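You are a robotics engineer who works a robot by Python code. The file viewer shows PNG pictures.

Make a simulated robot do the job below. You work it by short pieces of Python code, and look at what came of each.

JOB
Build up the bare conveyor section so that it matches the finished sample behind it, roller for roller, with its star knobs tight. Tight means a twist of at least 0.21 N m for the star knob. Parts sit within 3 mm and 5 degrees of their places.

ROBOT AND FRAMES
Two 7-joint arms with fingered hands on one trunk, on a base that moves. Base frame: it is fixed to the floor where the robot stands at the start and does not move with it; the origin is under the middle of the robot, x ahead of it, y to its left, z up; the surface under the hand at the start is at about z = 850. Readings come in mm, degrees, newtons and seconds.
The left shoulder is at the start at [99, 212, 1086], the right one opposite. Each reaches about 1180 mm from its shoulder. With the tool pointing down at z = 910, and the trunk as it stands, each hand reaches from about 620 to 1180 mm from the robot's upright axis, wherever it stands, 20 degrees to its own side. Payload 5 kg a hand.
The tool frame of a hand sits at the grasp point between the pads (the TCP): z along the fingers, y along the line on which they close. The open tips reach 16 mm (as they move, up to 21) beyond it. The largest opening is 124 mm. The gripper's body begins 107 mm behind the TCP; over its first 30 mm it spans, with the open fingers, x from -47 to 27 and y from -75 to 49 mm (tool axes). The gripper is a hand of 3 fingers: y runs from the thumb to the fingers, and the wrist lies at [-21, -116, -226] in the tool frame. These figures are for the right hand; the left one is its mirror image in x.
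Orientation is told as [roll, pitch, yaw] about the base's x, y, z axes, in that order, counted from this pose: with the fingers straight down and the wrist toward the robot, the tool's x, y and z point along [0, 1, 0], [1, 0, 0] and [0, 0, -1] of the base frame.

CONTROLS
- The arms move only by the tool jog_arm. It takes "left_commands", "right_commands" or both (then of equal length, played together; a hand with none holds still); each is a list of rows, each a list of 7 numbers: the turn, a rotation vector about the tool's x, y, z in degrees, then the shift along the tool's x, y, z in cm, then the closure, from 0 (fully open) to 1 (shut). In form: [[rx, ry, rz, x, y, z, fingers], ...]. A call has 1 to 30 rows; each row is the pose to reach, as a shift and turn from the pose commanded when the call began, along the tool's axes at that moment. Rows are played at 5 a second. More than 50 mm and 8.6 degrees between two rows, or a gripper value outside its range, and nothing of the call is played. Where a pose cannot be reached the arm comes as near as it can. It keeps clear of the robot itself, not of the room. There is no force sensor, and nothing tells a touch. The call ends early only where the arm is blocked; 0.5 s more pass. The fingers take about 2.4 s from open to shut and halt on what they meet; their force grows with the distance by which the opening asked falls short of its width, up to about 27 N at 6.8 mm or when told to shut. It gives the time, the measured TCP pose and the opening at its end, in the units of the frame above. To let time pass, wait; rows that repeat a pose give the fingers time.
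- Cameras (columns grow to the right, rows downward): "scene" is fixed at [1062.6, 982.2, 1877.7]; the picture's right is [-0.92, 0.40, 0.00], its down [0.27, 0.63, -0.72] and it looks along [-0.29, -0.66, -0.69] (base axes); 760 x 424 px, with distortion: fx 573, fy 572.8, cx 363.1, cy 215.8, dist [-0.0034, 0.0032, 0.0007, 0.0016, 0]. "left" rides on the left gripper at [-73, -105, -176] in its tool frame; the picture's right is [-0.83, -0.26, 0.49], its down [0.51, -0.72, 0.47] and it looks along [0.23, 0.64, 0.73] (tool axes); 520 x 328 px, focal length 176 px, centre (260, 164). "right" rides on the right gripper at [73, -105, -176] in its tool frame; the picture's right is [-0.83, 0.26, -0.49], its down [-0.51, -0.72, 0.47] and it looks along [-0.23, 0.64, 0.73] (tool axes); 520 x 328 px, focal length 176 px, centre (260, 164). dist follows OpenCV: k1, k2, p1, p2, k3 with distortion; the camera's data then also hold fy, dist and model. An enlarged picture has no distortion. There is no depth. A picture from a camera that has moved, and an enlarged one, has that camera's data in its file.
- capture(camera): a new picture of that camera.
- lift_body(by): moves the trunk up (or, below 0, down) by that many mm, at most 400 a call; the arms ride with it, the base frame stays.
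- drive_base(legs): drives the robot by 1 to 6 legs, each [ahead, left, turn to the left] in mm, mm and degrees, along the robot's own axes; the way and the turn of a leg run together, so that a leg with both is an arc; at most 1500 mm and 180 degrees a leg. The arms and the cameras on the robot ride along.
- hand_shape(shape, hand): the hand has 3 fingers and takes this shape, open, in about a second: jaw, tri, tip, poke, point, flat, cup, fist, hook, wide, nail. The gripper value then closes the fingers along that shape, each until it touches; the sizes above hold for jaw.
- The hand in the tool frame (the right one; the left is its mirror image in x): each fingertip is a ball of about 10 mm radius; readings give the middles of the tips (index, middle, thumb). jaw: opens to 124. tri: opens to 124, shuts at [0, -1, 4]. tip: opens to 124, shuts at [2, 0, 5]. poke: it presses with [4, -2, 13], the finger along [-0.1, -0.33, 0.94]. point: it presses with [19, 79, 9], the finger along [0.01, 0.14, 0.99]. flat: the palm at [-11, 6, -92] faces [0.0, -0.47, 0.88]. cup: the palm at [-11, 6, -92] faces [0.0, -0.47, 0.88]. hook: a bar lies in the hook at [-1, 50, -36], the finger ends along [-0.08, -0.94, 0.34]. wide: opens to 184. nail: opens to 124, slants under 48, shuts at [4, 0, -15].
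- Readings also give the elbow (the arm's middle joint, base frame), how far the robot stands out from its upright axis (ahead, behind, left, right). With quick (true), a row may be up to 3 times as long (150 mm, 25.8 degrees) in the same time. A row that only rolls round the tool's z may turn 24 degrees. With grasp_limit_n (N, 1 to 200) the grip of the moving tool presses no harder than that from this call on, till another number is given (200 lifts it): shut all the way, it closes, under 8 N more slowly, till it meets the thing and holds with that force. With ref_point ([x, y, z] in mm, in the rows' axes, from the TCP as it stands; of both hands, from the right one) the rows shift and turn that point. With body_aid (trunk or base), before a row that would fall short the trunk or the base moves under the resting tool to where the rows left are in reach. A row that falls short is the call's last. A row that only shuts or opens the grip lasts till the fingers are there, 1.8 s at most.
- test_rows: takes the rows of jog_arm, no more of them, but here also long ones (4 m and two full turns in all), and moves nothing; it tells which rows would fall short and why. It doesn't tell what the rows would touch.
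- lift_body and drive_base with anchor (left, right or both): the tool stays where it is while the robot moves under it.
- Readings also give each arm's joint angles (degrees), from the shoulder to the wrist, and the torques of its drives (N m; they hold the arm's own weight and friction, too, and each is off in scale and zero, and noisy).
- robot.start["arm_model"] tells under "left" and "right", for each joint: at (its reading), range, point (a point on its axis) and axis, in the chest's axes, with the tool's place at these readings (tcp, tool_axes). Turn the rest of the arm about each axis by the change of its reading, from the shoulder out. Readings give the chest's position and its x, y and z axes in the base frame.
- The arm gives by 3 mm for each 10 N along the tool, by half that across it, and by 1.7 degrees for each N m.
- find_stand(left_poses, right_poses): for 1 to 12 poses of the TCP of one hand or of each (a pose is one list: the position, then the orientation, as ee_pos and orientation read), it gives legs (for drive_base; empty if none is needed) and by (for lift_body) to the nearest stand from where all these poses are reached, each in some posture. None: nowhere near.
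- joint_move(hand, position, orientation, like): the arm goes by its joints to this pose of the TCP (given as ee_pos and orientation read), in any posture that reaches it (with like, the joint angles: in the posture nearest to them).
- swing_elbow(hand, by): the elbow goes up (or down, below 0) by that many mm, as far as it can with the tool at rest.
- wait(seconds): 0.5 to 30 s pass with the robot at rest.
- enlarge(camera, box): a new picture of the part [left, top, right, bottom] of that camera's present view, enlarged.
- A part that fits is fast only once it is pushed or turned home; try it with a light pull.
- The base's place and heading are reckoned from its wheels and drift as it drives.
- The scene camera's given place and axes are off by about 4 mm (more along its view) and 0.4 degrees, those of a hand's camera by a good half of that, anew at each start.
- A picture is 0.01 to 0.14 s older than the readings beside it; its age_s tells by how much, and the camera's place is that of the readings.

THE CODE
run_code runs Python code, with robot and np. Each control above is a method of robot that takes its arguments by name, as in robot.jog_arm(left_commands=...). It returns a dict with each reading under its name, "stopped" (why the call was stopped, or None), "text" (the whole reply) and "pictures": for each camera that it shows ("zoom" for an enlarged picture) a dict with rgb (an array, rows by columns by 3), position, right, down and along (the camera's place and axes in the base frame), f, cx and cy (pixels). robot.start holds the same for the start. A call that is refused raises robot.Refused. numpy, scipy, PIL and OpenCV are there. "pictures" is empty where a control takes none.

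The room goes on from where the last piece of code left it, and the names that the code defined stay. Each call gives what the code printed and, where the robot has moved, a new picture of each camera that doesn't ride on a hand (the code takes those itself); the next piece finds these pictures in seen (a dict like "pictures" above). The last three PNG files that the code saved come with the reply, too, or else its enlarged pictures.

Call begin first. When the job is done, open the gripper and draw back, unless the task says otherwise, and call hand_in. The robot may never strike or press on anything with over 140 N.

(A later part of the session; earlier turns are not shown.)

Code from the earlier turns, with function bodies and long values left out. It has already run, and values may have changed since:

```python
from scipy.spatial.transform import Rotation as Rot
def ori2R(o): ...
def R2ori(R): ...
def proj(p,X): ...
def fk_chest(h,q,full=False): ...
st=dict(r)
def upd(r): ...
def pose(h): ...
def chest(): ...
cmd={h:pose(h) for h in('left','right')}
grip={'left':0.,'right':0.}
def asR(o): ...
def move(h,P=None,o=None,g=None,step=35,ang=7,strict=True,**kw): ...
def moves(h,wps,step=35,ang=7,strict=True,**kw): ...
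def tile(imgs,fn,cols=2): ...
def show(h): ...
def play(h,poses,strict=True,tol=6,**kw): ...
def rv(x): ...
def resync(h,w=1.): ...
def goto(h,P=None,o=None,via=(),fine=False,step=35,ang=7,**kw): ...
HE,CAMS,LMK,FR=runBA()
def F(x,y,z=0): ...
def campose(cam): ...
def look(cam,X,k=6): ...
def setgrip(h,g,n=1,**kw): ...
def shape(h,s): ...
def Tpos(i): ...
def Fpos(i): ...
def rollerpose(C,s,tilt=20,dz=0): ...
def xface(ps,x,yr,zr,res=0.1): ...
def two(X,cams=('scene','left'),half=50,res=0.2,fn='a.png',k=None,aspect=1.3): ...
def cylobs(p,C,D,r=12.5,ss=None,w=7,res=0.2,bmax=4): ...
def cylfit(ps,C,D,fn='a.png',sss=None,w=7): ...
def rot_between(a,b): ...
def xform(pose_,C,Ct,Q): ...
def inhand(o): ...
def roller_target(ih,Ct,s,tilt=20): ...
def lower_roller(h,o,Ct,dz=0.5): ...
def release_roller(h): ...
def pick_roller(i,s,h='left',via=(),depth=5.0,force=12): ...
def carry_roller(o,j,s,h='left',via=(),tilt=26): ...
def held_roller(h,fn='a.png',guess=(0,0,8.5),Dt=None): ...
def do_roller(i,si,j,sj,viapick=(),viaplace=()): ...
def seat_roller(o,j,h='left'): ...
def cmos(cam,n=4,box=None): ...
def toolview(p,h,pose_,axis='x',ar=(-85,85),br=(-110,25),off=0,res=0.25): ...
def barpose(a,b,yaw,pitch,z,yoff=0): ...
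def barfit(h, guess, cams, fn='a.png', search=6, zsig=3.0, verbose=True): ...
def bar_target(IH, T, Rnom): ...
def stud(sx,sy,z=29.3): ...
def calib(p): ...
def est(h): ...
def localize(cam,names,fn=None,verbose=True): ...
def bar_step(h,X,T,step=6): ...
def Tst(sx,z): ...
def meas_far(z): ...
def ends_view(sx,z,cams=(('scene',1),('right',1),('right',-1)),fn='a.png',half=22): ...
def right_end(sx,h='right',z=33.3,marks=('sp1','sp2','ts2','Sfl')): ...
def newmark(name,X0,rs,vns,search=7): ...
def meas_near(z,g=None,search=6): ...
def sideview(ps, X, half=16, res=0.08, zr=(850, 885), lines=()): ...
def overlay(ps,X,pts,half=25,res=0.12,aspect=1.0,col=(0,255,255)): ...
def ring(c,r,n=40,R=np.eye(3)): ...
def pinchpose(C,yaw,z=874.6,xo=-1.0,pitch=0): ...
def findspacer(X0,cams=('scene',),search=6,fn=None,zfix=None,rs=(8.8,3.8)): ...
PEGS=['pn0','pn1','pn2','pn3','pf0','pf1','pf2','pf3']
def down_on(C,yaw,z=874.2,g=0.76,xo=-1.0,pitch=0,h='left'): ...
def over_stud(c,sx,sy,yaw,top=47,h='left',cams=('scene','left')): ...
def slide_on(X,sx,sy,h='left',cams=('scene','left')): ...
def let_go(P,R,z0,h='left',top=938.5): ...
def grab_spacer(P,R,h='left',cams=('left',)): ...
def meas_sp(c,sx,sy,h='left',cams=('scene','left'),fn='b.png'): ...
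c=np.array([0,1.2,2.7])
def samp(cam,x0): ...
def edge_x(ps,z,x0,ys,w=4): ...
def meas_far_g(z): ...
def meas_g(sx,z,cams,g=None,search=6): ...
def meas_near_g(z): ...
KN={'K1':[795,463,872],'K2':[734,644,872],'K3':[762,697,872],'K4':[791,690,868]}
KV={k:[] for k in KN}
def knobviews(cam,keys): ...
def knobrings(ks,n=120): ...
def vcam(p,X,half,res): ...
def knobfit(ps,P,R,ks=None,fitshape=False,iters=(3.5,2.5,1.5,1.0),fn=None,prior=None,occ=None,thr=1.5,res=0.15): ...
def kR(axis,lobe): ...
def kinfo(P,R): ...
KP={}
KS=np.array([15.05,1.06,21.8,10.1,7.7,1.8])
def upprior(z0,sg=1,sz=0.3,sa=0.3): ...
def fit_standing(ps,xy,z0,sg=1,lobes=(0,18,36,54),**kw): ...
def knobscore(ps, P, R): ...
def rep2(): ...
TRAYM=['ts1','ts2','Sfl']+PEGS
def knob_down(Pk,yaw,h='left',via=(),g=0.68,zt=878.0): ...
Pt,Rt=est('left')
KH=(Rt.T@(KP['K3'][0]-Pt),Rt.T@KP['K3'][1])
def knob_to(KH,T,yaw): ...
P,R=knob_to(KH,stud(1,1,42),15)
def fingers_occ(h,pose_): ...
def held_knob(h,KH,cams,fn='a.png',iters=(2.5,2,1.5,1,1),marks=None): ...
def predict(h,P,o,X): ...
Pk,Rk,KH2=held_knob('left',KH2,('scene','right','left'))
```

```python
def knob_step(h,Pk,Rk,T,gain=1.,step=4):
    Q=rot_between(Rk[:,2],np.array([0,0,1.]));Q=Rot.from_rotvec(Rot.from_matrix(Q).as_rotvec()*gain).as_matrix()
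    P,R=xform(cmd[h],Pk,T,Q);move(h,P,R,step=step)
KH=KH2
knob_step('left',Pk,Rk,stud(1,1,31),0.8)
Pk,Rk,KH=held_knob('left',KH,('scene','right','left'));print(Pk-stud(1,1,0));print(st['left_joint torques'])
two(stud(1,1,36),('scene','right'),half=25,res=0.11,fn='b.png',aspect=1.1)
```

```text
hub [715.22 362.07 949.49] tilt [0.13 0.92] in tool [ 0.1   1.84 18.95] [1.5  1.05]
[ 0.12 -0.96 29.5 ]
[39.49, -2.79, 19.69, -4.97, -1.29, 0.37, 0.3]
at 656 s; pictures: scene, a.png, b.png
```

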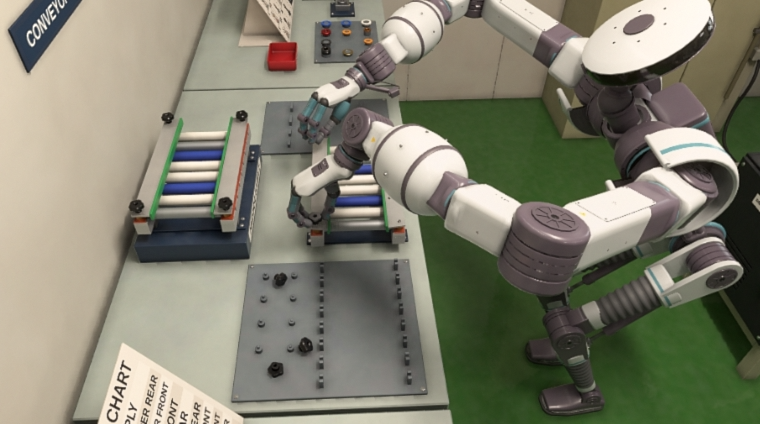

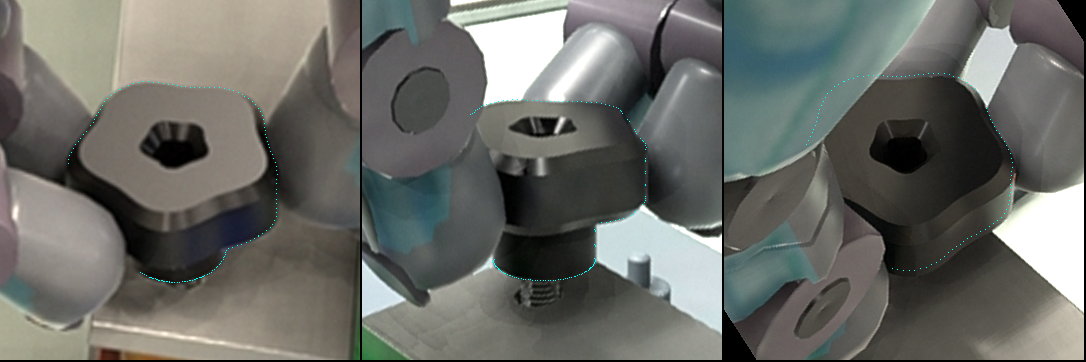

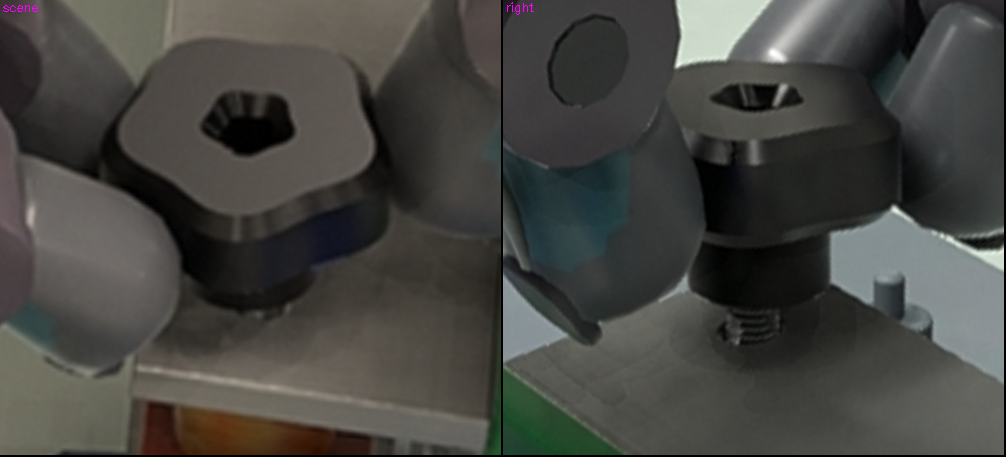

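```python
def wrench(h,dtau):
    C,CR=chest();p,r,pts,axs=fk_chest(h,st[h+'_joint angles'],True)
    J=np.vstack([(np.cross(axs,p-pts)@CR.T).T/1000,(axs@CR.T).T])
    sg=np.array([1.,1.,.6,.6,.12,.1,.03])
    A=np.vstack([J.T/sg[:,None],np.diag([.1,.1,.1,5,5,.5])]);w=np.linalg.lstsq(A,np.r_[np.array(dtau)/sg,np.zeros(6)],rcond=None)[0]
    return w
tau0=np.array(st['left_joint torques'])
P,R=cmd['left'];moves('left',[(P+[0,0.8,-0.5],R),(P+[0,0.8,-3.5],R)],step=1.5)
Pk,Rk,KH=held_knob('left',KH,('scene','right','left'));print(Pk-stud(1,1,0));print(st['left_joint torques'],wrench('left',st['left_joint torques']-tau0))
two(stud(1,1,36),('scene','right'),half=25,res=0.11,fn='b.png',aspect=1.1)
```

```text
hub [714.82 362.87 947.31] tilt [0.52 0.4 ] in tool [-0.04  1.42 18.71] [0.81 1.28]
[-0.28 -0.16 27.32]
[38.07, -1.64, 18.41, -5.03, -1.45, -0.09, 0.15] [ 0.18  1.89 -1.58  0.04 -0.05 -0.06]
at 656 s; pictures: scene, a.png, b.png
```

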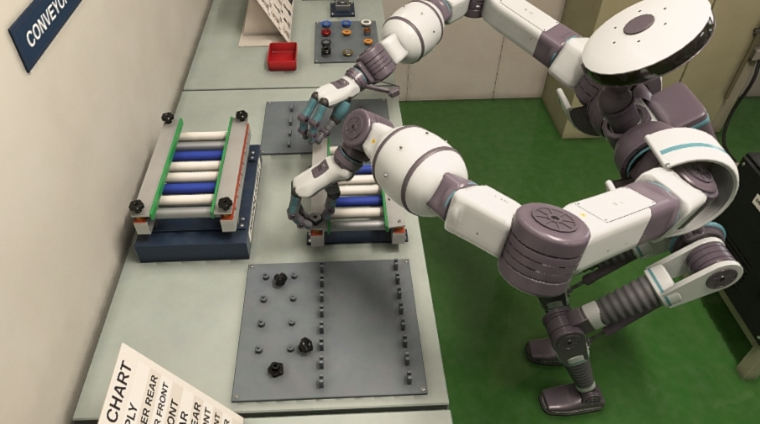

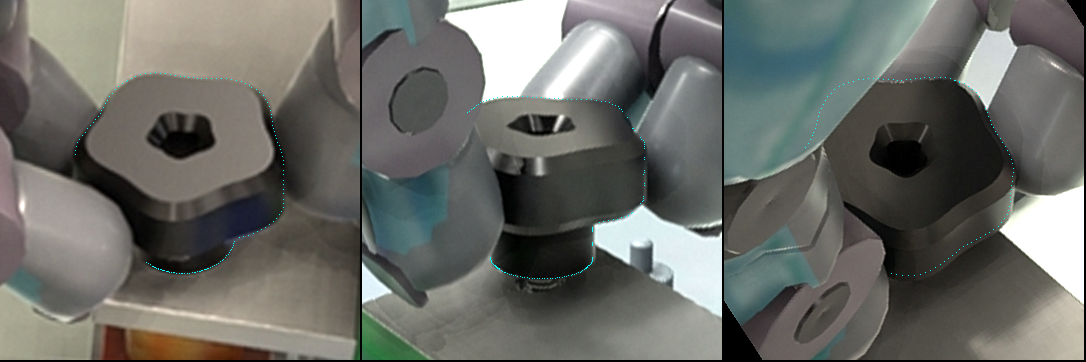

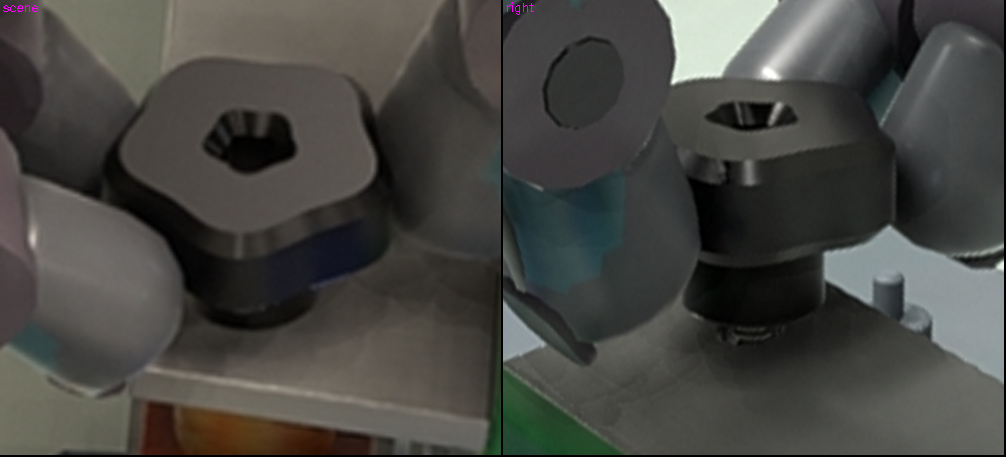

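```python
def turn(h,S,dyaw,dz=0.,ang=7.2,**kw):
    P0,Ra=cmd[h];n=int(np.ceil(abs(dyaw)/ang));ps=[]
    for k in range(1,n+1):
        Q=rv([0,0,dyaw*k/n]);ps.append((S+Q@(P0-S)+[0,0,dz*k/n],Q@Ra,grip[h]))
    return play(h,ps,tol=8,**kw)
SA=stud(1,1,30)
for i in range(2):
    turn('left',SA,-72,-0.4);show('left');print(st['left_joint torques'])
    Pk,Rk,KH=held_knob('left',KH,('scene','right','left'),fn='ab'[i]+'.png');print(Pk-stud(1,1,0))
two(stud(1,1,36),('scene','right'),half=25,res=0.11,fn='c.png',aspect=1.1)
```

```text
left P [713.92 363.59 964.2 ] ori [  1.2  -0.4 -57.3] gap 23.0 q [137.3, 44.4, -94.3, 89.2, 106.0, -57.0, -15.3] elbow [ 324.92  754.99 1157.  ] t 658.9
[39.25, -5.2, 20.71, -0.22, 1.15, 1.0, 0.48]
hub [714.87 362.79 946.9 ] tilt [0.23 1.  ] in tool [ 0.09  1.37 17.74] [ 1.95 -0.37]
[-0.24 -0.24 26.91]
left P [715.93 363.94 964.4 ] ori [   0.6   -0.5 -129.2] gap 21.0 q [130.9, 26.7, -84.8, 56.5, 127.3, -102.0, -92.8] elbow [ 407.29  631.08 1126.9 ] t 661.4
[45.91, -1.71, 16.02, 0.58, 1.34, -0.42, 0.38]
no marks
hub [714.86 362.   946.7 ] tilt [ 1.68 -1.21] in tool [ 0.71  1.35 18.43] [2.69 0.28]
[-0.25 -1.03 26.71]
at 661 s; pictures: scene, a.png, b.png, c.png
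```

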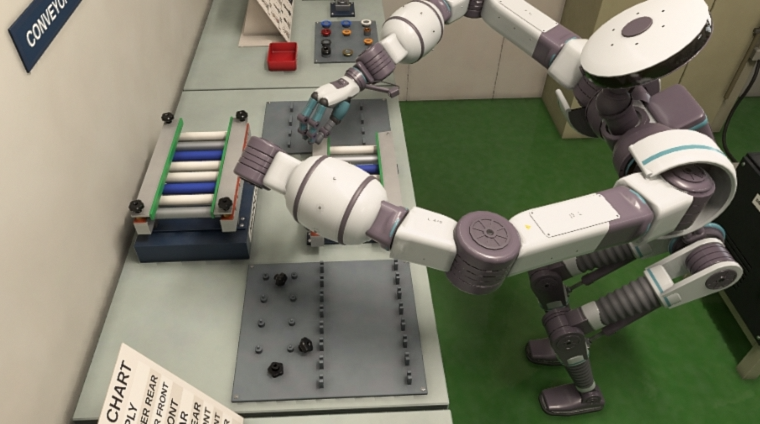

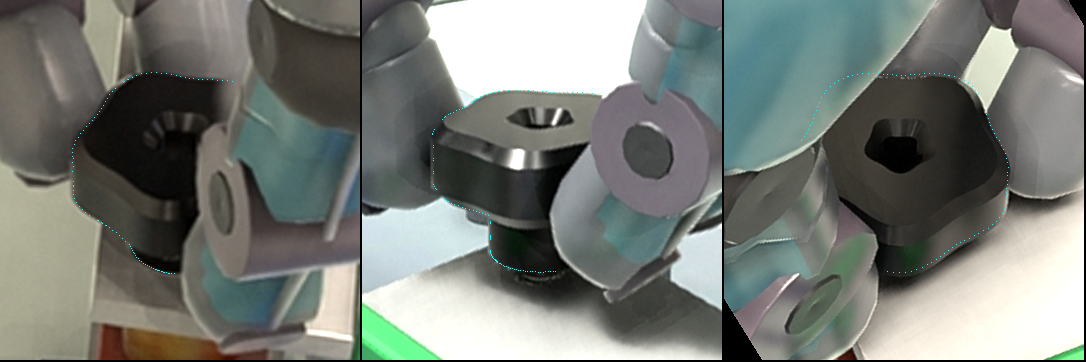

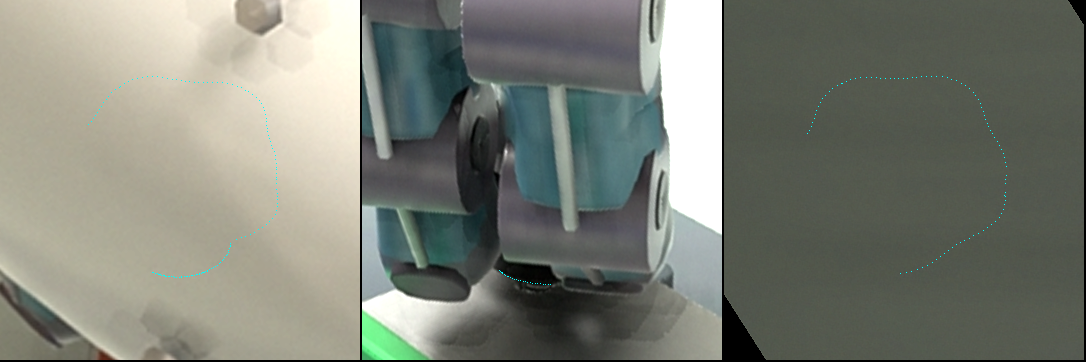

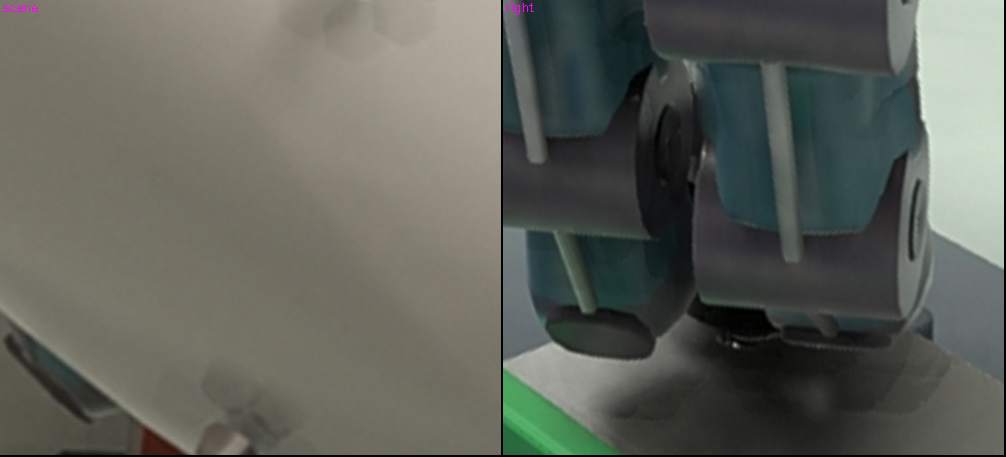

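```python
def hubview(S,z=26):
    X=np.array([S[0],S[1],920+z]);return overlay(look('right',X),X,ring([S[0],S[1],947],7.7,30)[0:0]+[np.array([S[0],S[1],zz]) for zz in range(940,952,2)],12,0.06,1.3)
a=hubview(SA);tau0=np.array(st['left_joint torques'])
P,R=cmd['left'];move('left',P+[0,0,3.0],R);show('left');print(st['left_joint torques'],wrench('left',st['left_joint torques']-tau0))
b=hubview(SA);tile([a,b],'a.png',2)
```

```text
left P [716.24 363.95 964.7 ] ori [   0.4   -0.2 -129.4] gap 21.2 q [131.0, 26.6, -84.8, 56.3, 127.2, -102.2, -92.6] elbow [ 407.04  628.94 1125.  ] t 661.8
[49.05, -2.04, 17.65, 0.18, 1.47, -0.22, 0.34] [ 1.73 -0.01  3.73  0.07 -0.01 -0.04]
at 662 s; pictures: scene, a.png
```

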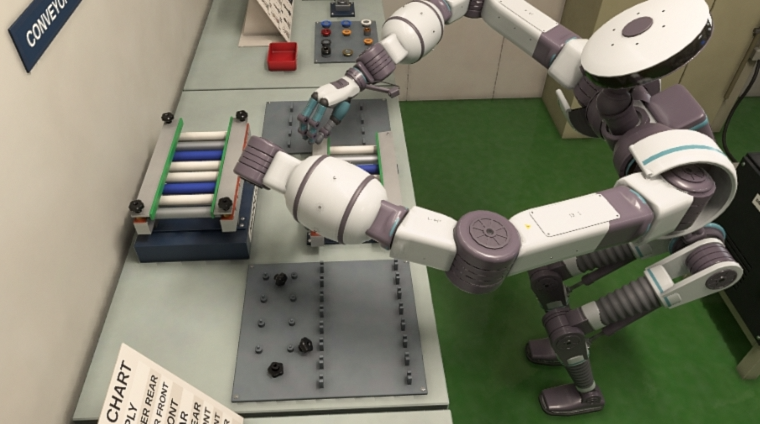

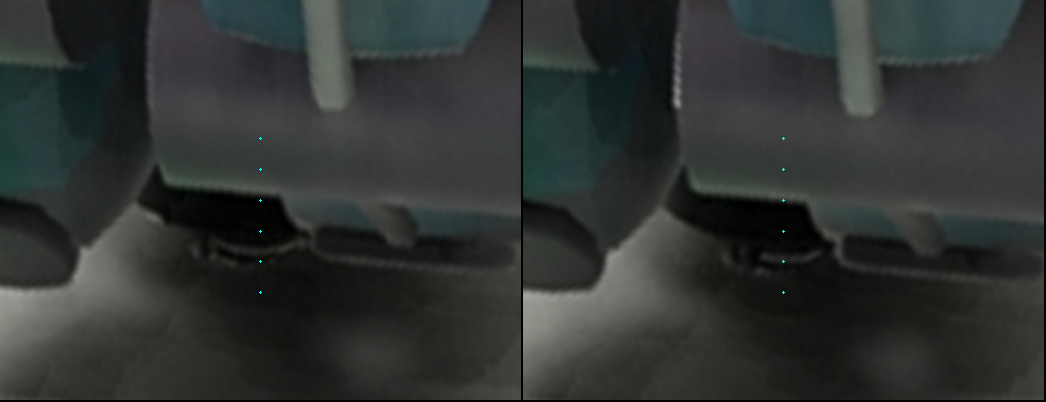

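```python
move('left',P+[0,0,6.0],R);show('left');print(st['left_joint torques'],wrench('left',st['left_joint torques']-tau0))
c=hubview(SA);tile([a,c],'a.png',2)
```

```text
STOPPED None err 6.416146323093478 0.40689035316988087
left P [717.23 363.9  965.7 ] ori [   0.3   -0.3 -129.1] gap 21.4 q [131.0, 26.7, -84.7, 56.5, 127.1, -102.1, -92.4] elbow [ 406.39  627.3  1126.4 ] t 662.4
Traceback (most recent call last):
  File "code114", line 2, in <module>
    move('left',P+[0,0,6.0],R);show('left');print(st['left_joint torques'],wrench('left',st['left_joint torques']-tau0))
    ~~~~^^^^^^^^^^^^^^^^^^^^^^
  File "code8", line 50, in move
    return play(h,path(h,[(P,o,g)],step,ang),strict,**kw)
  File "code14", line 14, in play
    if strict: raise Stop(r['stopped'])
               ^^^^^^^^^^^^^^^^^^^^^^^^
Stop: None
at 662 s; pictures: scene
```

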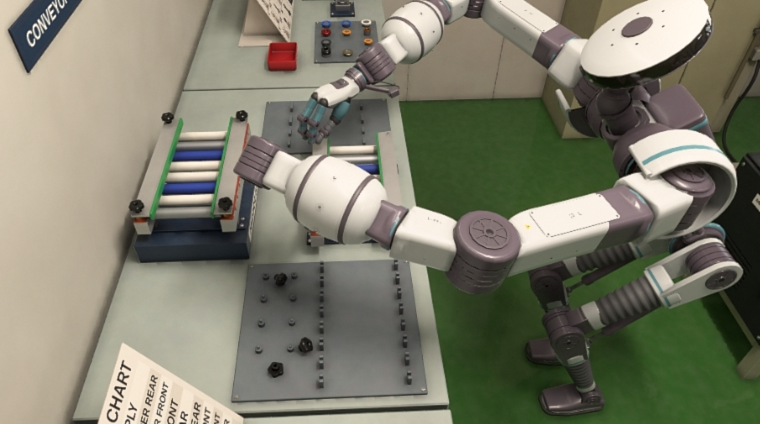

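```python
P,R=cmd['left'];move('left',P+[0,0,-4],R)
setgrip('left',0.64,2)
def at_knob(h,S,hubz,yaw,g=0.64,ang=14):
    resync(h);R=ori2R([0,0,yaw]);y0=R2ori(cmd[h][1])[2]
    d=(yaw-y0+60)%360-60;n=max(1,int(np.ceil(abs(d)/ang)));ps=[]
    for k in range(1,n+1):
        Rk=ori2R([0,0,y0+d*k/n]);ps.append((np.array([S[0],S[1],hubz+22.3+(1.5 if k<n else 0)])-Rk@[0,1.5,0],Rk,g))
    play(h,ps,tol=8);P=ps[-1][0]
    resync(h)
    if np.linalg.norm(cmd[h][0]-P)>0.8: move(h,P,R)
def knob_on(S,hubz,lobe,cams=('scene','right'),fn='a.png',h='left',lobes=(0,)):
    for c in cams:
        if c!='scene':localize(c,['ts1','ts2','rs1','rs3','pn0','pf0','pn1','pf1'],verbose=False)
    P0=np.array([S[0],S[1],hubz]);ps=[look(c,P0+[0,0,13]) for c in cams];pz=est(h);best=None
    for dl in lobes:
        R=kR([0,0,1],[np.cos(np.radians(lobe+dl)),np.sin(np.radians(lobe+dl)),0])
        P,R,_,ims=knobfit(ps,P0,R,iters=(2,1.5,1,.7),prior=lambda P,R:np.r_[(P[:2]-S[:2])/0.3,np.degrees(R[:2,2])/0.7],occ=fingers_occ(h,pz),fn='ret')
        s=knobscore(ps,P,R)
        if best is None or s>best[0]:best=(s,P,R,ims)
    s,P,R,ims=best
    if fn:tile(ims,fn,len(ims))
    l=np.degrees(np.arctan2(R[1,0],R[0,0]));print('knob hub',P-[S[0],S[1],0],'lobe %.1f'%l,'score %.2f'%s);return P[2],l
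at_knob('left',SA,946.6,15)
hz,lb=knob_on(SA,946.6,15,('scene','right','left'))
```

```text
Traceback (most recent call last):
  File "code115", line 24, in <module>
    at_knob('left',SA,946.6,15)
    ~~~~~~~^^^^^^^^^^^^^^^^^^^^
  File "code115", line 9, in at_knob
    play(h,ps,tol=8);P=ps[-1][0]
    ~~~~^^^^^^^^^^^^
  File "code14", line 7, in play
    r=upd(robot.jog_arm(**{h+'_commands':mkrows(h,ch)},**kw))
          ~~~~~~~~~~~~~^^^^^^^^^^^^^^^^^^^^^^^^^^^^^^^^^^^^^
Refused: row 1 steps farther than a row can; nothing moved
at 665 s; pictures: scene
```

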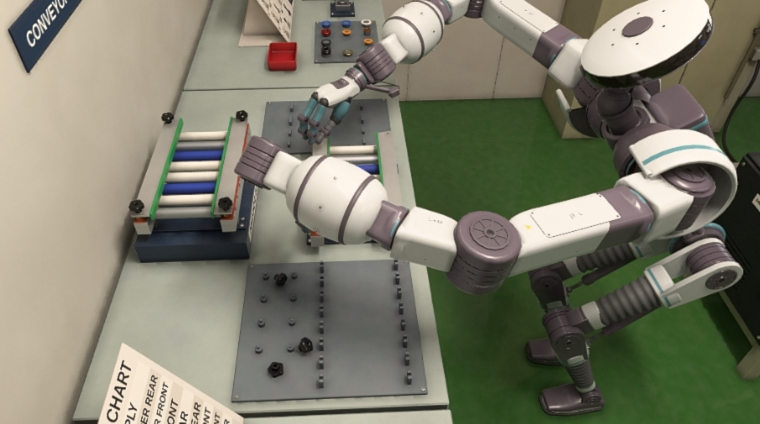

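```python
at_knob.__defaults__=(0.64,8.)
at_knob('left',SA,946.6,15)
hz,lb=knob_on(SA,946.6,15,('scene','right','left'))
```

```text
knob hub [ -0.16  -0.37 946.63] lobe 17.1 score 1.06
at 669 s; pictures: scene, a.png
```

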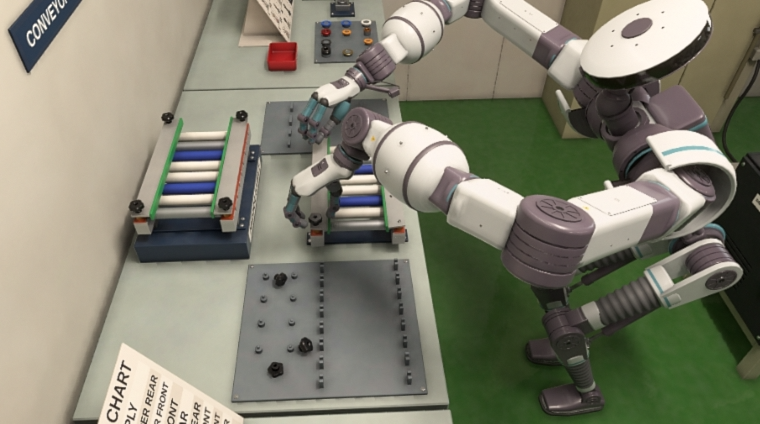

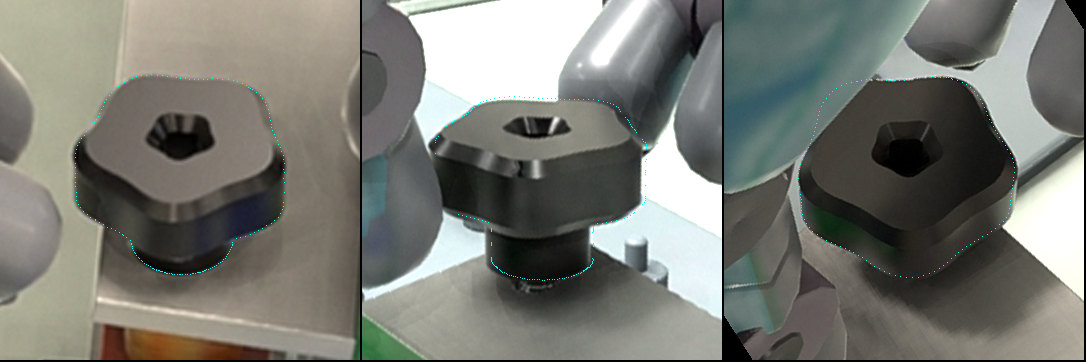

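```python
def stroke(h,S,hubz,yaw0,total=144,force=12,chunk=36,pitch=1.5,base=0.29,lim=0.33,log=True):
    at_knob(h,S,hubz,yaw0)
    setgrip(h,1,1,grasp_limit_n=force);setgrip(h,1,1);out=['%.2f'%st[h+'_joint torques'][6]];done=0;hit=False
    while done<total-1e-6:
        turn(h,S,-chunk,-pitch*chunk/360);done+=chunk
        t7=st[h+'_joint torques'][6];e=np.degrees(Rot.from_matrix(pose(h)[1]@cmd[h][1].T).as_rotvec())[2]
        out.append('%d: t7 %.2f lag %.1f gap %.1f'%(done,t7,e,st[h+'_finger_gap']))
        if abs(t7-base)>lim: hit=True;break
    if log:print(out,st[h+'_fingertips'])
    return done,hit
def loosen(h): setgrip(h,0.64,2)
for i in range(2):
    d,hit=stroke('left',SA,hz,(lb-40)%72+40)
    if hit:break
    loosen('left');at_knob('left',SA,hz-0.6,15)
    hz,lb=knob_on(SA,hz-0.6,lb,('scene','right','left'))
```

```text
['0.29', '36: t7 0.34 lag 0.0 gap 24.6', '72: t7 0.36 lag -0.3 gap 24.5', '108: t7 0.34 lag 0.3 gap 24.1', '144: t7 0.14 lag 0.0 gap 23.6'] [[-12.8, 20.4, 5.9], [11.7, 21.2, 5.4], [-0.9, -22.9, 3.2]]
knob hub [ -0.12  -0.4  946.19] lobe 19.4 score 1.09
['0.26', '36: t7 0.14 lag -0.3 gap 21.8', '72: t7 0.21 lag -0.1 gap 21.8', '108: t7 0.27 lag -0.2 gap 21.9', '144: t7 0.11 lag 0.1 gap 21.8'] [[-12.6, 20.4, 5.8], [11.5, 19.9, 5.8], [-0.4, -23.4, 2.6]]
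knob hub [ -0.15  -0.33 945.9 ] lobe 20.4 score 1.21
at 702 s; pictures: scene, a.png
```

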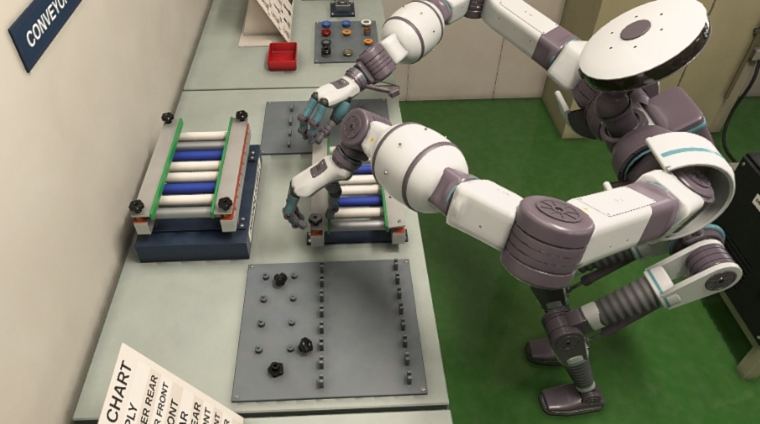

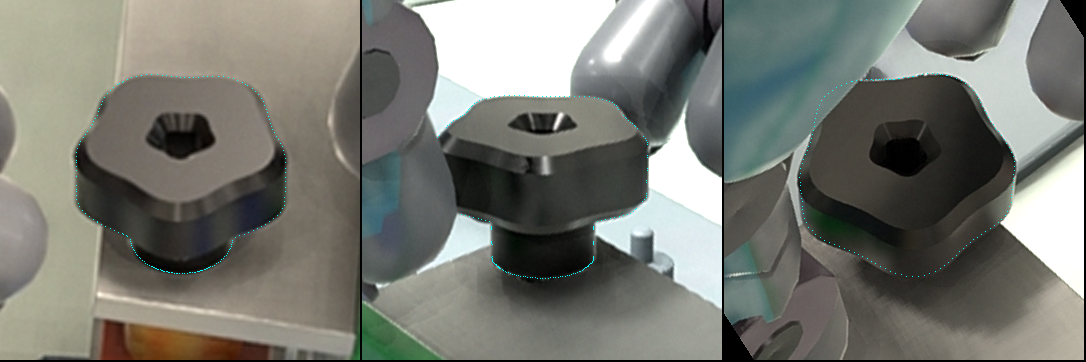

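```python
def run_down(h,S,hz,lb,n,lo=30,view_yaw=15,cams=('scene','right','left'),force=12,base=0.29):
    for i in range(n):
        d,hit=stroke(h,S,hz,(lb-lo)%72+lo,pitch=1.0,force=force,base=base)
        if hit: print('resists');return hz,lb,True
        loosen(h);at_knob(h,S,hz-0.4,view_yaw)
        l0=lb;h0=hz;hz,lb=knob_on(S,hz-0.4,lb,cams,h=h)
        if abs((lb-l0+36)%72-36)>8 or hz>h0-0.05: print('slip?');return hz,lb,False
    return hz,lb,False
hz,lb,hit=run_down('left',SA,hz,lb,4)
```

```text
['0.25', '36: t7 0.35 lag 0.0 gap 24.5', '72: t7 0.31 lag -0.2 gap 24.5', '108: t7 0.39 lag -0.3 gap 23.9', '144: t7 0.36 lag -0.2 gap 24.1'] [[-12.9, 19.7, 3.1], [12.4, 19.0, 4.5], [-0.9, -23.7, 2.8]]
knob hub [ -0.21  -0.3  945.53] lobe 22.2 score 1.19
['0.23', '36: t7 0.35 lag -0.4 gap 24.8', '72: t7 0.31 lag -0.2 gap 24.3', '108: t7 0.26 lag -0.4 gap 24.3', '144: t7 0.26 lag 0.0 gap 24.9'] [[-11.6, 20.8, 5.8], [12.0, 20.5, 5.1], [-1.4, -23.6, 3.1]]
knob hub [ -0.13  -0.34 945.13] lobe 25.6 score 1.30
['0.32', '36: t7 0.38 lag 0.1 gap 24.8', '72: t7 0.25 lag 0.2 gap 24.2', '108: t7 0.22 lag 0.6 gap 24.2', '144: t7 0.28 lag 0.3 gap 24.2'] [[-12.1, 21.2, 5.0], [13.1, 20.0, 5.0], [1.6, -21.9, 2.3]]
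knob hub [ -0.14  -0.23 944.86] lobe 25.9 score 1.28
['0.23', '36: t7 0.36 lag -0.0 gap 24.9', '72: t7 0.41 lag 0.1 gap 24.9', '108: t7 0.43 lag 0.1 gap 23.7', '144: t7 0.18 lag 0.2 gap 23.7'] [[-12.1, 20.0, 5.4], [13.4, 21.5, 5.0], [-0.2, -22.8, 2.3]]
knob hub [ -0.13  -0.45 944.18] lobe 26.2 score 1.28
at 763 s; pictures: scene, a.png
```

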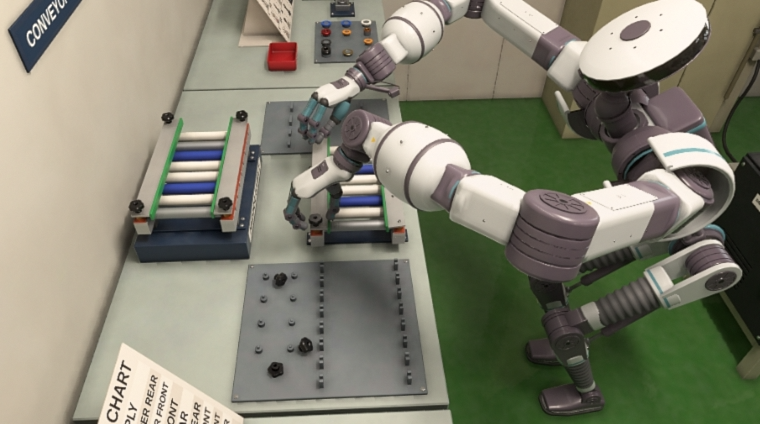

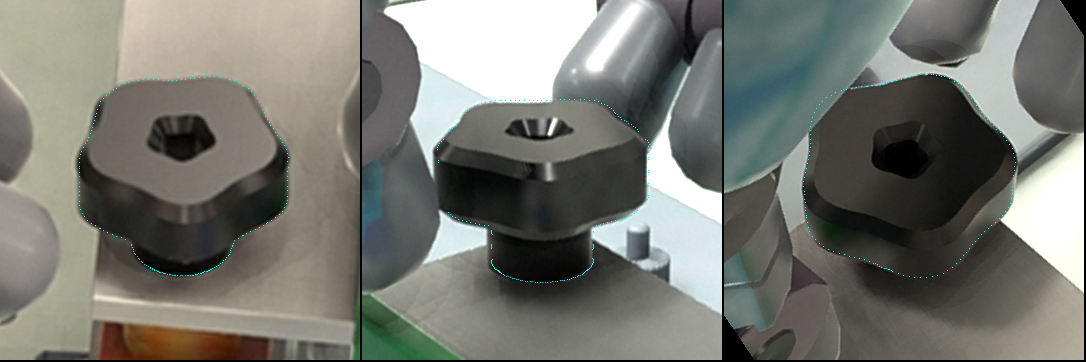

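```python
hz,lb,hit=run_down('left',SA,hz,lb,5,lo=20)
```

```text
['0.22', '36: t7 0.26 lag -0.2 gap 24.6', '72: t7 0.25 lag -0.1 gap 24.3', '108: t7 0.26 lag 0.0 gap 23.7', '144: t7 0.30 lag -0.4 gap 24.6'] [[-12.7, 21.0, 4.9], [12.6, 20.3, 5.0], [-0.8, -23.2, 3.6]]
knob hub [ -0.09  -0.38 943.85] lobe 28.8 score 1.24
['0.27', '36: t7 0.24 lag 0.2 gap 25.3', '72: t7 0.34 lag -0.2 gap 24.2', '108: t7 0.34 lag -0.1 gap 24.6', '144: t7 0.33 lag 0.1 gap 24.4'] [[-12.9, 21.7, 5.2], [12.2, 21.2, 4.3], [0.3, -22.8, 3.2]]
knob hub [ -0.1   -0.35 943.47] lobe 29.9 score 0.94
['0.30', '36: t7 0.27 lag -0.1 gap 22.3', '72: t7 0.18 lag -0.4 gap 22.0', '108: t7 0.16 lag 0.0 gap 22.0', '144: t7 0.17 lag 0.0 gap 22.0'] [[-13.4, 19.2, 5.4], [12.3, 20.1, 5.3], [-2.0, -22.8, 3.0]]
knob hub [ -0.18  -0.56 942.93] lobe 34.1 score 1.27
['0.22', '36: t7 0.30 lag 0.5 gap 23.4', '72: t7 0.09 lag 0.4 gap 23.5', '108: t7 0.13 lag 0.4 gap 23.5', '144: t7 0.22 lag 0.8 gap 23.3'] [[-12.1, 21.4, 4.7], [13.2, 21.0, 5.0], [-0.6, -22.7, 3.0]]
knob hub [ -0.08  -0.24 942.97] lobe 50.0 score 1.29
slip?
at 823 s; pictures: scene, a.png
```

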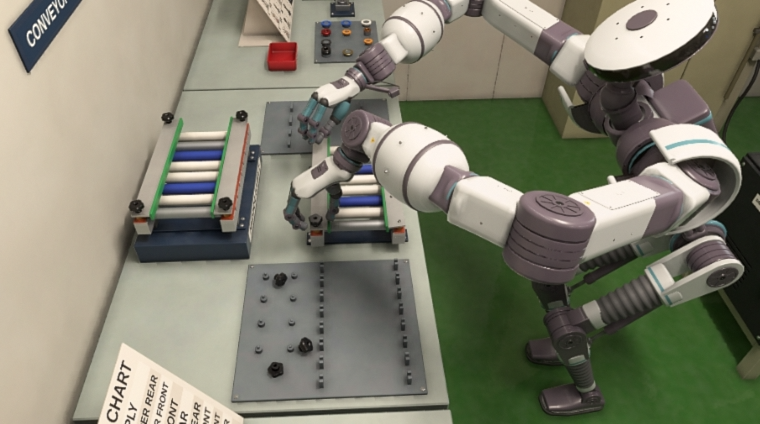

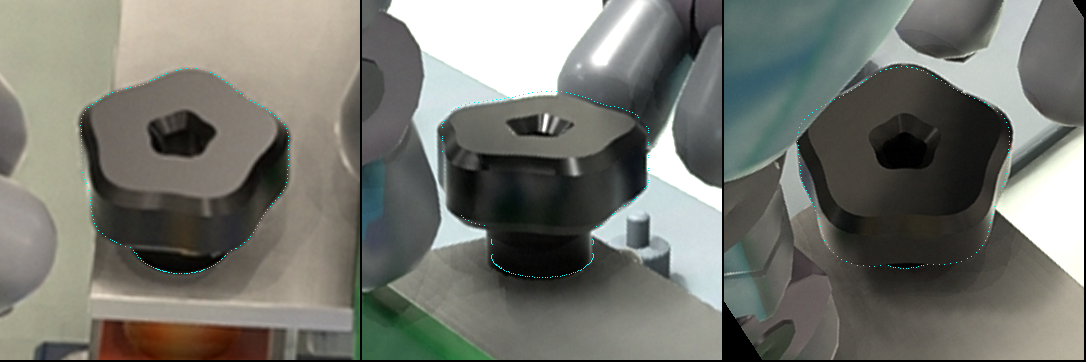

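```python
def tighten(h,S,hz,yaw0,total=60,force=200,chunk=10,tmax=0.5):
    at_knob(h,S,hz-0.5,yaw0);tb=np.array(st[h+'_joint torques'])
    setgrip(h,1,1,grasp_limit_n=force);setgrip(h,1,2);print('free',tb,'closed',st[h+'_joint torques'],st[h+'_finger_gap'])
    t0=st[h+'_joint torques'][6]
    for d in range(chunk,total+1,chunk):
        turn(h,S,-chunk,0,ang=5)
        e=np.degrees(Rot.from_matrix(pose(h)[1]@cmd[h][1].T).as_rotvec())[2]
        print(d,st[h+'_joint torques'][4:],'lag %.1f'%e,st[h+'_finger_gap'],np.array(st[h+'_fingertips'])[:,:2].ravel())
        if abs(st[h+'_joint torques'][6]-tb[6])>tmax:break
    tl=[np.array(st[h+'_joint torques'])]
    loosen(h);tf=[np.array(st[h+'_joint torques'])]
    for i in range(2):upd(robot.wait(seconds=0.5));tf.append(np.array(st[h+'_joint torques']))
    print(tl,tf);print('wrench',wrench(h,np.mean(tl,0)-np.mean(tf,0)))
tighten('left',SA,hz,lb)
at_knob('left',SA,hz,15);hz,lb2=knob_on(SA,hz,lb,('scene','right','left'),lobes=(0,-18,-36,-54))
```

```text
free [41.87 -2.2  17.57 -5.86 -1.37 -0.3   0.27] closed [42.79, -1.46, 18.73, -7.05, -1.58, -0.24, 0.25] 20.9
10 [-1.44, 0.79, 0.26] lag 0.2 21.3 [-12.2  21.7  12.9  18.   -4.1 -21.9]
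20 [-1.25, 1.73, 0.34] lag 0.2 21.2 [-12.2  21.7  12.9  18.   -3.6 -22.5]
30 [-0.91, 1.01, 0.1] lag 0.4 19.9 [-12.2  21.7  12.9  18.   -2.1 -21.7]
40 [-0.9, 0.62, 0.05] lag 0.6 20.0 [-12.2  21.7  12.9  18.   -2.1 -21.7]
50 [-0.71, 0.99, 0.14] lag 0.4 20.8 [-12.2  21.7  12.9  18.   -0.6 -22.1]
60 [0.06, 0.76, -0.05] lag 0.5 20.5 [-12.2  21.7  12.7  18.2  -0.6 -22.1]
[array([39.47, -4.95, 20.63, -2.66,  0.06,  0.76, -0.05])] [array([38.37, -4.23, 19.86, -5.13, -0.85,  0.83,  0.29]), array([38.37, -4.19, 19.92, -4.98, -0.87,  0.85,  0.29]), array([38.61, -4.23, 20.1 , -5.09, -0.87,  0.87,  0.27])]
wrench [-5.68 -0.1   1.92 -0.03  0.03 -0.42]
knob hub [ -0.1   -0.38 942.68] lobe 72.4 score 1.33
at 837 s; pictures: scene, a.png
```

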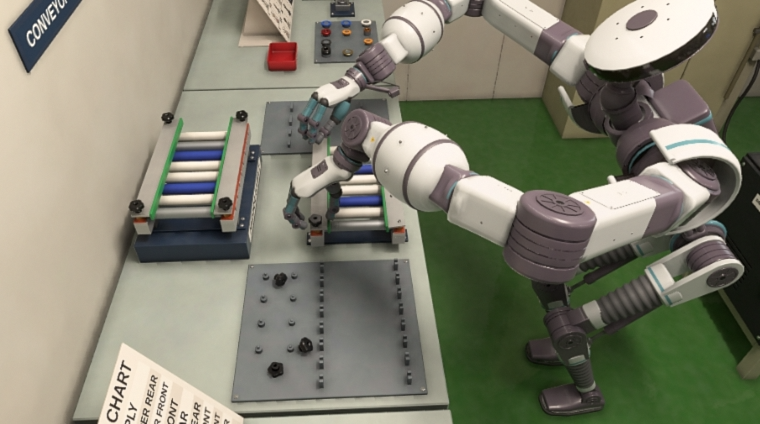

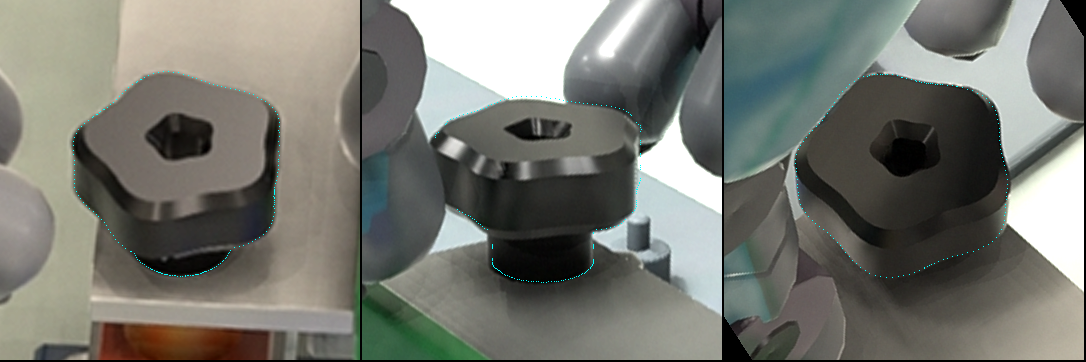

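```python
def avgtau(h,n=3):
    t=[np.array(st[h+'_joint torques'])]
    for i in range(n-1):upd(robot.wait(seconds=0.5));t.append(np.array(st[h+'_joint torques']))
    return np.mean(t,0)
def proof(h,S,hz,lb,yaw0,steps=(5,5,5,5),cams=('scene','right','left'),tstop=0.36):
    # baseline with the open hand along the same path
    at_knob(h,S,hz-0.5,yaw0+6);turn(h,S,-6,ang=5);base=[avgtau(h,2)]
    for s in steps: turn(h,S,-s,ang=5);base.append(avgtau(h,2))
    at_knob(h,S,hz-0.5,yaw0+6);turn(h,S,-6,ang=5)
    setgrip(h,1,1,grasp_limit_n=200);setgrip(h,1,2);d=0
    for i,s in enumerate((0,)+tuple(steps)):
        if s:turn(h,S,-s,ang=5)
        d+=s;w=wrench(h,avgtau(h,2)-base[i]);print('turned',d,'force',w[:3],'twist %.2f'%-w[5],end=' ')
        z,l=knob_on(S,hz,lb,cams,h=h,fn=None);lb=l
        if -w[5]>tstop:break
    loosen(h);return knob_on(S,hz,lb,cams,h=h)
lb=lb2%72
hz,lb=proof('left',SA,942.8,lb,lb+5,steps=(5,4,4,4,4))
```

```text
turned 0 force [-0.32 -0.03  0.13] twist 0.03 knob hub [ -0.19  -0.57 942.54] lobe 0.4 score 0.86
turned 5 force [ 0.66 -1.63  2.74] twist 0.14 knob hub [ -0.24  -0.52 942.58] lobe 0.1 score 0.82
turned 9 force [-1.32 -2.91  2.43] twist 0.18 knob hub [ -0.01  -0.62 942.54] lobe 1.4 score 0.84
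turned 13 force [ 0.61 -1.81  2.87] twist 0.25 knob hub [ -0.02  -0.6  942.54] lobe 1.1 score 0.86
turned 17 force [ 0.73 -1.46  2.84] twist 0.46 knob hub [ -0.01  -0.55 942.58] lobe -2.5 score 0.82
knob hub [ -0.14  -0.51 942.55] lobe -2.4 score 1.44
at 858 s; pictures: scene, a.png
```

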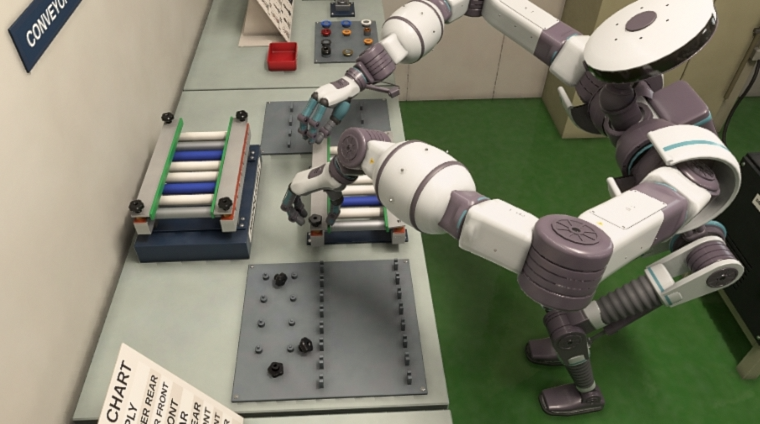

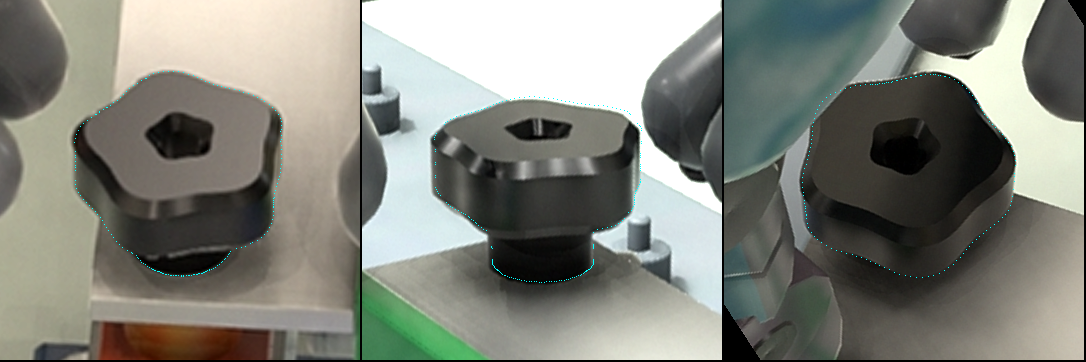

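```python
P,R=cmd['left'];move('left',P+[0,0,70],R,step=12)
goto('left',[680,560,1000],[0,0,-20])
shape('left','tip')
def pinch_offset(Rk,c):
    # best offset of the closing line across the lobes
    t=np.linspace(0,2*np.pi,720,endpoint=False);rr=KS[0]+KS[1]*np.cos(5*t);pts=np.stack([rr*np.cos(t),rr*np.sin(t),0*t],-1)@Rk.T
    u=np.cross(Rk[:,2],c);u*=np.sign(u[2]+1e-9);a=pts@c;b=pts@u;out=[]
    for o in np.arange(-5,5.1,1):
        m=np.abs(b-o)<8;w=np.sqrt(64-(b[m]-o)**2);i=np.argmax(a[m]+w);j=np.argmax(-a[m]+w)
        out.append((o,round(np.degrees(np.arcsin((o-b[m][i])/8))),round(np.degrees(np.arcsin((o-b[m][j])/8)))))
    print([(int(o),p,q) for o,p,q in out]);return u
def lean_pose(C,yaw,hdir,alpha):
    y=np.array([np.cos(np.radians(yaw)),np.sin(np.radians(yaw)),0]);hd=np.array(hdir,float);hd[2]=0;hd-=y*(hd@y);hd/=np.linalg.norm(hd)
    z=-(np.cos(np.radians(alpha))*np.array([0,0,1.])+np.sin(np.radians(alpha))*hd);R=np.array([np.cross(y,z),y,z]).T
    return C-R@[-1,0,4.4],R
Pk,Rk=KP['K2'];Pk,Rk,_=knobfit([look('scene',KN['K2'])]+KV['K2'][1:4],Pk,Rk,iters=(1.5,1),fn='c.png');kinfo(Pk,Rk)
u=pinch_offset(Rk,np.array([np.cos(np.radians(-86)),np.sin(np.radians(-86)),0]))
Pk1,Rk1=KP['K1'];pinch_offset(Rk1,np.array([np.cos(np.radians(53.6)),np.sin(np.radians(53.6)),0]))
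```

```text
hub end [744.35 642.37 863.99] head mid [731.77 641.53 873.83] axis az -176.2 el 38.0 lobe az 24.4
[(-5, 0, -23), (-4, 1, -19), (-3, 0, -16), (-2, -5, -12), (-1, -11, -7), (0, -11, -3), (1, -10, 1), (2, -8, 4), (3, -5, 8), (4, -2, 12), (5, 1, 17)]
[(-5, -7, -9), (-4, -3, -4), (-3, 1, 0), (-2, 4, 4), (-1, 8, 7), (0, 11, 11), (1, 15, 14), (2, 18, 18), (3, 21, 20), (4, 22, 23), (5, 23, 24)]
at 862 s; pictures: scene, c.png
```

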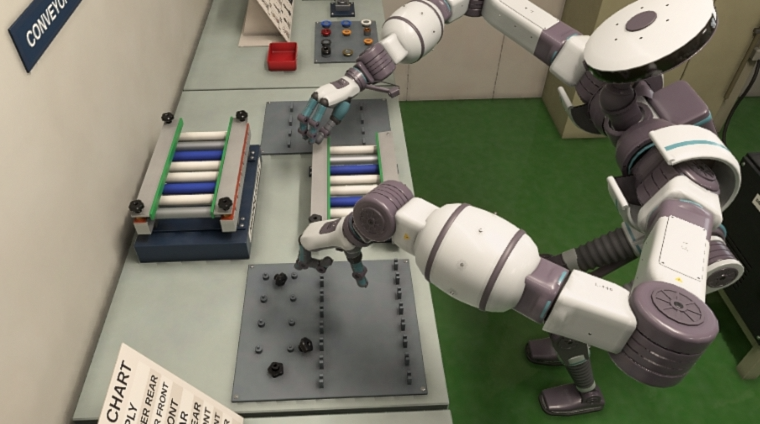

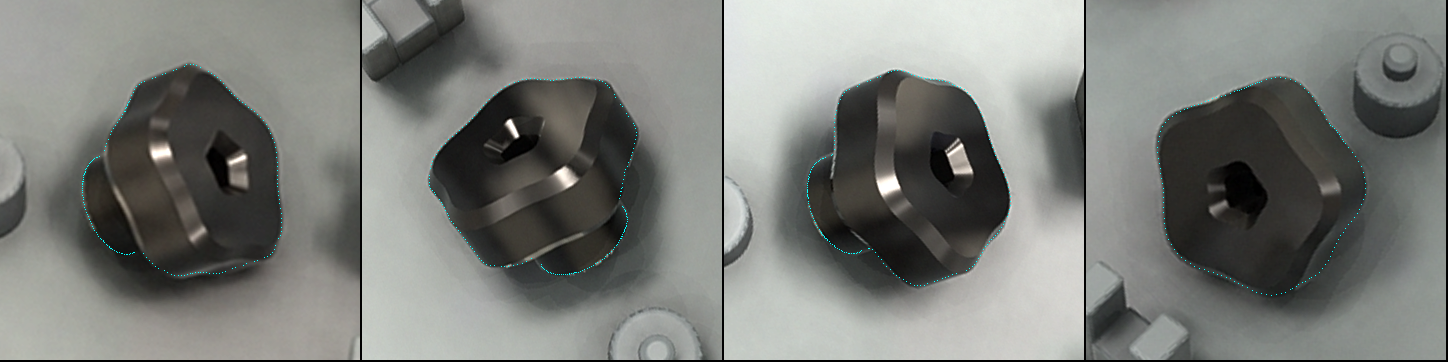

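```python
def lean_down(C,yaw,hdir,alpha,h='left',via=(),g=0.66,vertical=False):
    P,R=lean_pose(C,yaw,hdir,alpha);back=np.array([0,0,1.]) if vertical else -R[:,2]
    goto(h,P+back*32,R,via=list(via)+[(P+back*40+[0,0,70],R,g)],fine=True);show(h)
    localize(h,TRAYM,verbose=False);resync(h)
    move(h,P+back*5,R,step=8);localize(h,TRAYM,verbose=False);resync(h,0.8);move(h,P,R)
    localize(h,TRAYM);Pt,Rt=est(h);print('contact in tool',Rt.T@(C-Pt),st[h+'_finger_gap'],st[h+'_fingertips'])
    return P,R
TRAYM=['ts1','ts2']+PEGS
goto('right',[640,-100,1050],[0,-10,10])
C=Pk+Rk@[0,0,16]+1.5*u
P,R=lean_down(C,-86,Rk[:,2],28)
two(C,('scene','left'),half=35,res=0.14)
```

```text
left P [715.94 642.12 906.5 ] ori [ 27.8   0.  -86. ] gap 41.8 q [130.3, 65.5, -94.6, 85.2, 121.7, -54.2, -85.7] elbow [ 192.73  865.24 1113.3 ] t 870.1
loc left [-0.21  0.08 -0.63  0.07  0.05 -0.02] {'pn0': 0.15, 'pn2': 2.82}
contact in tool [0.02 0.68 5.71] 41.8 [[-1.1, 29.3, 5.2], [13.2, -4.7, -56.5], [0.0, -31.9, 4.8]]
at 872 s; pictures: scene, a.png
```

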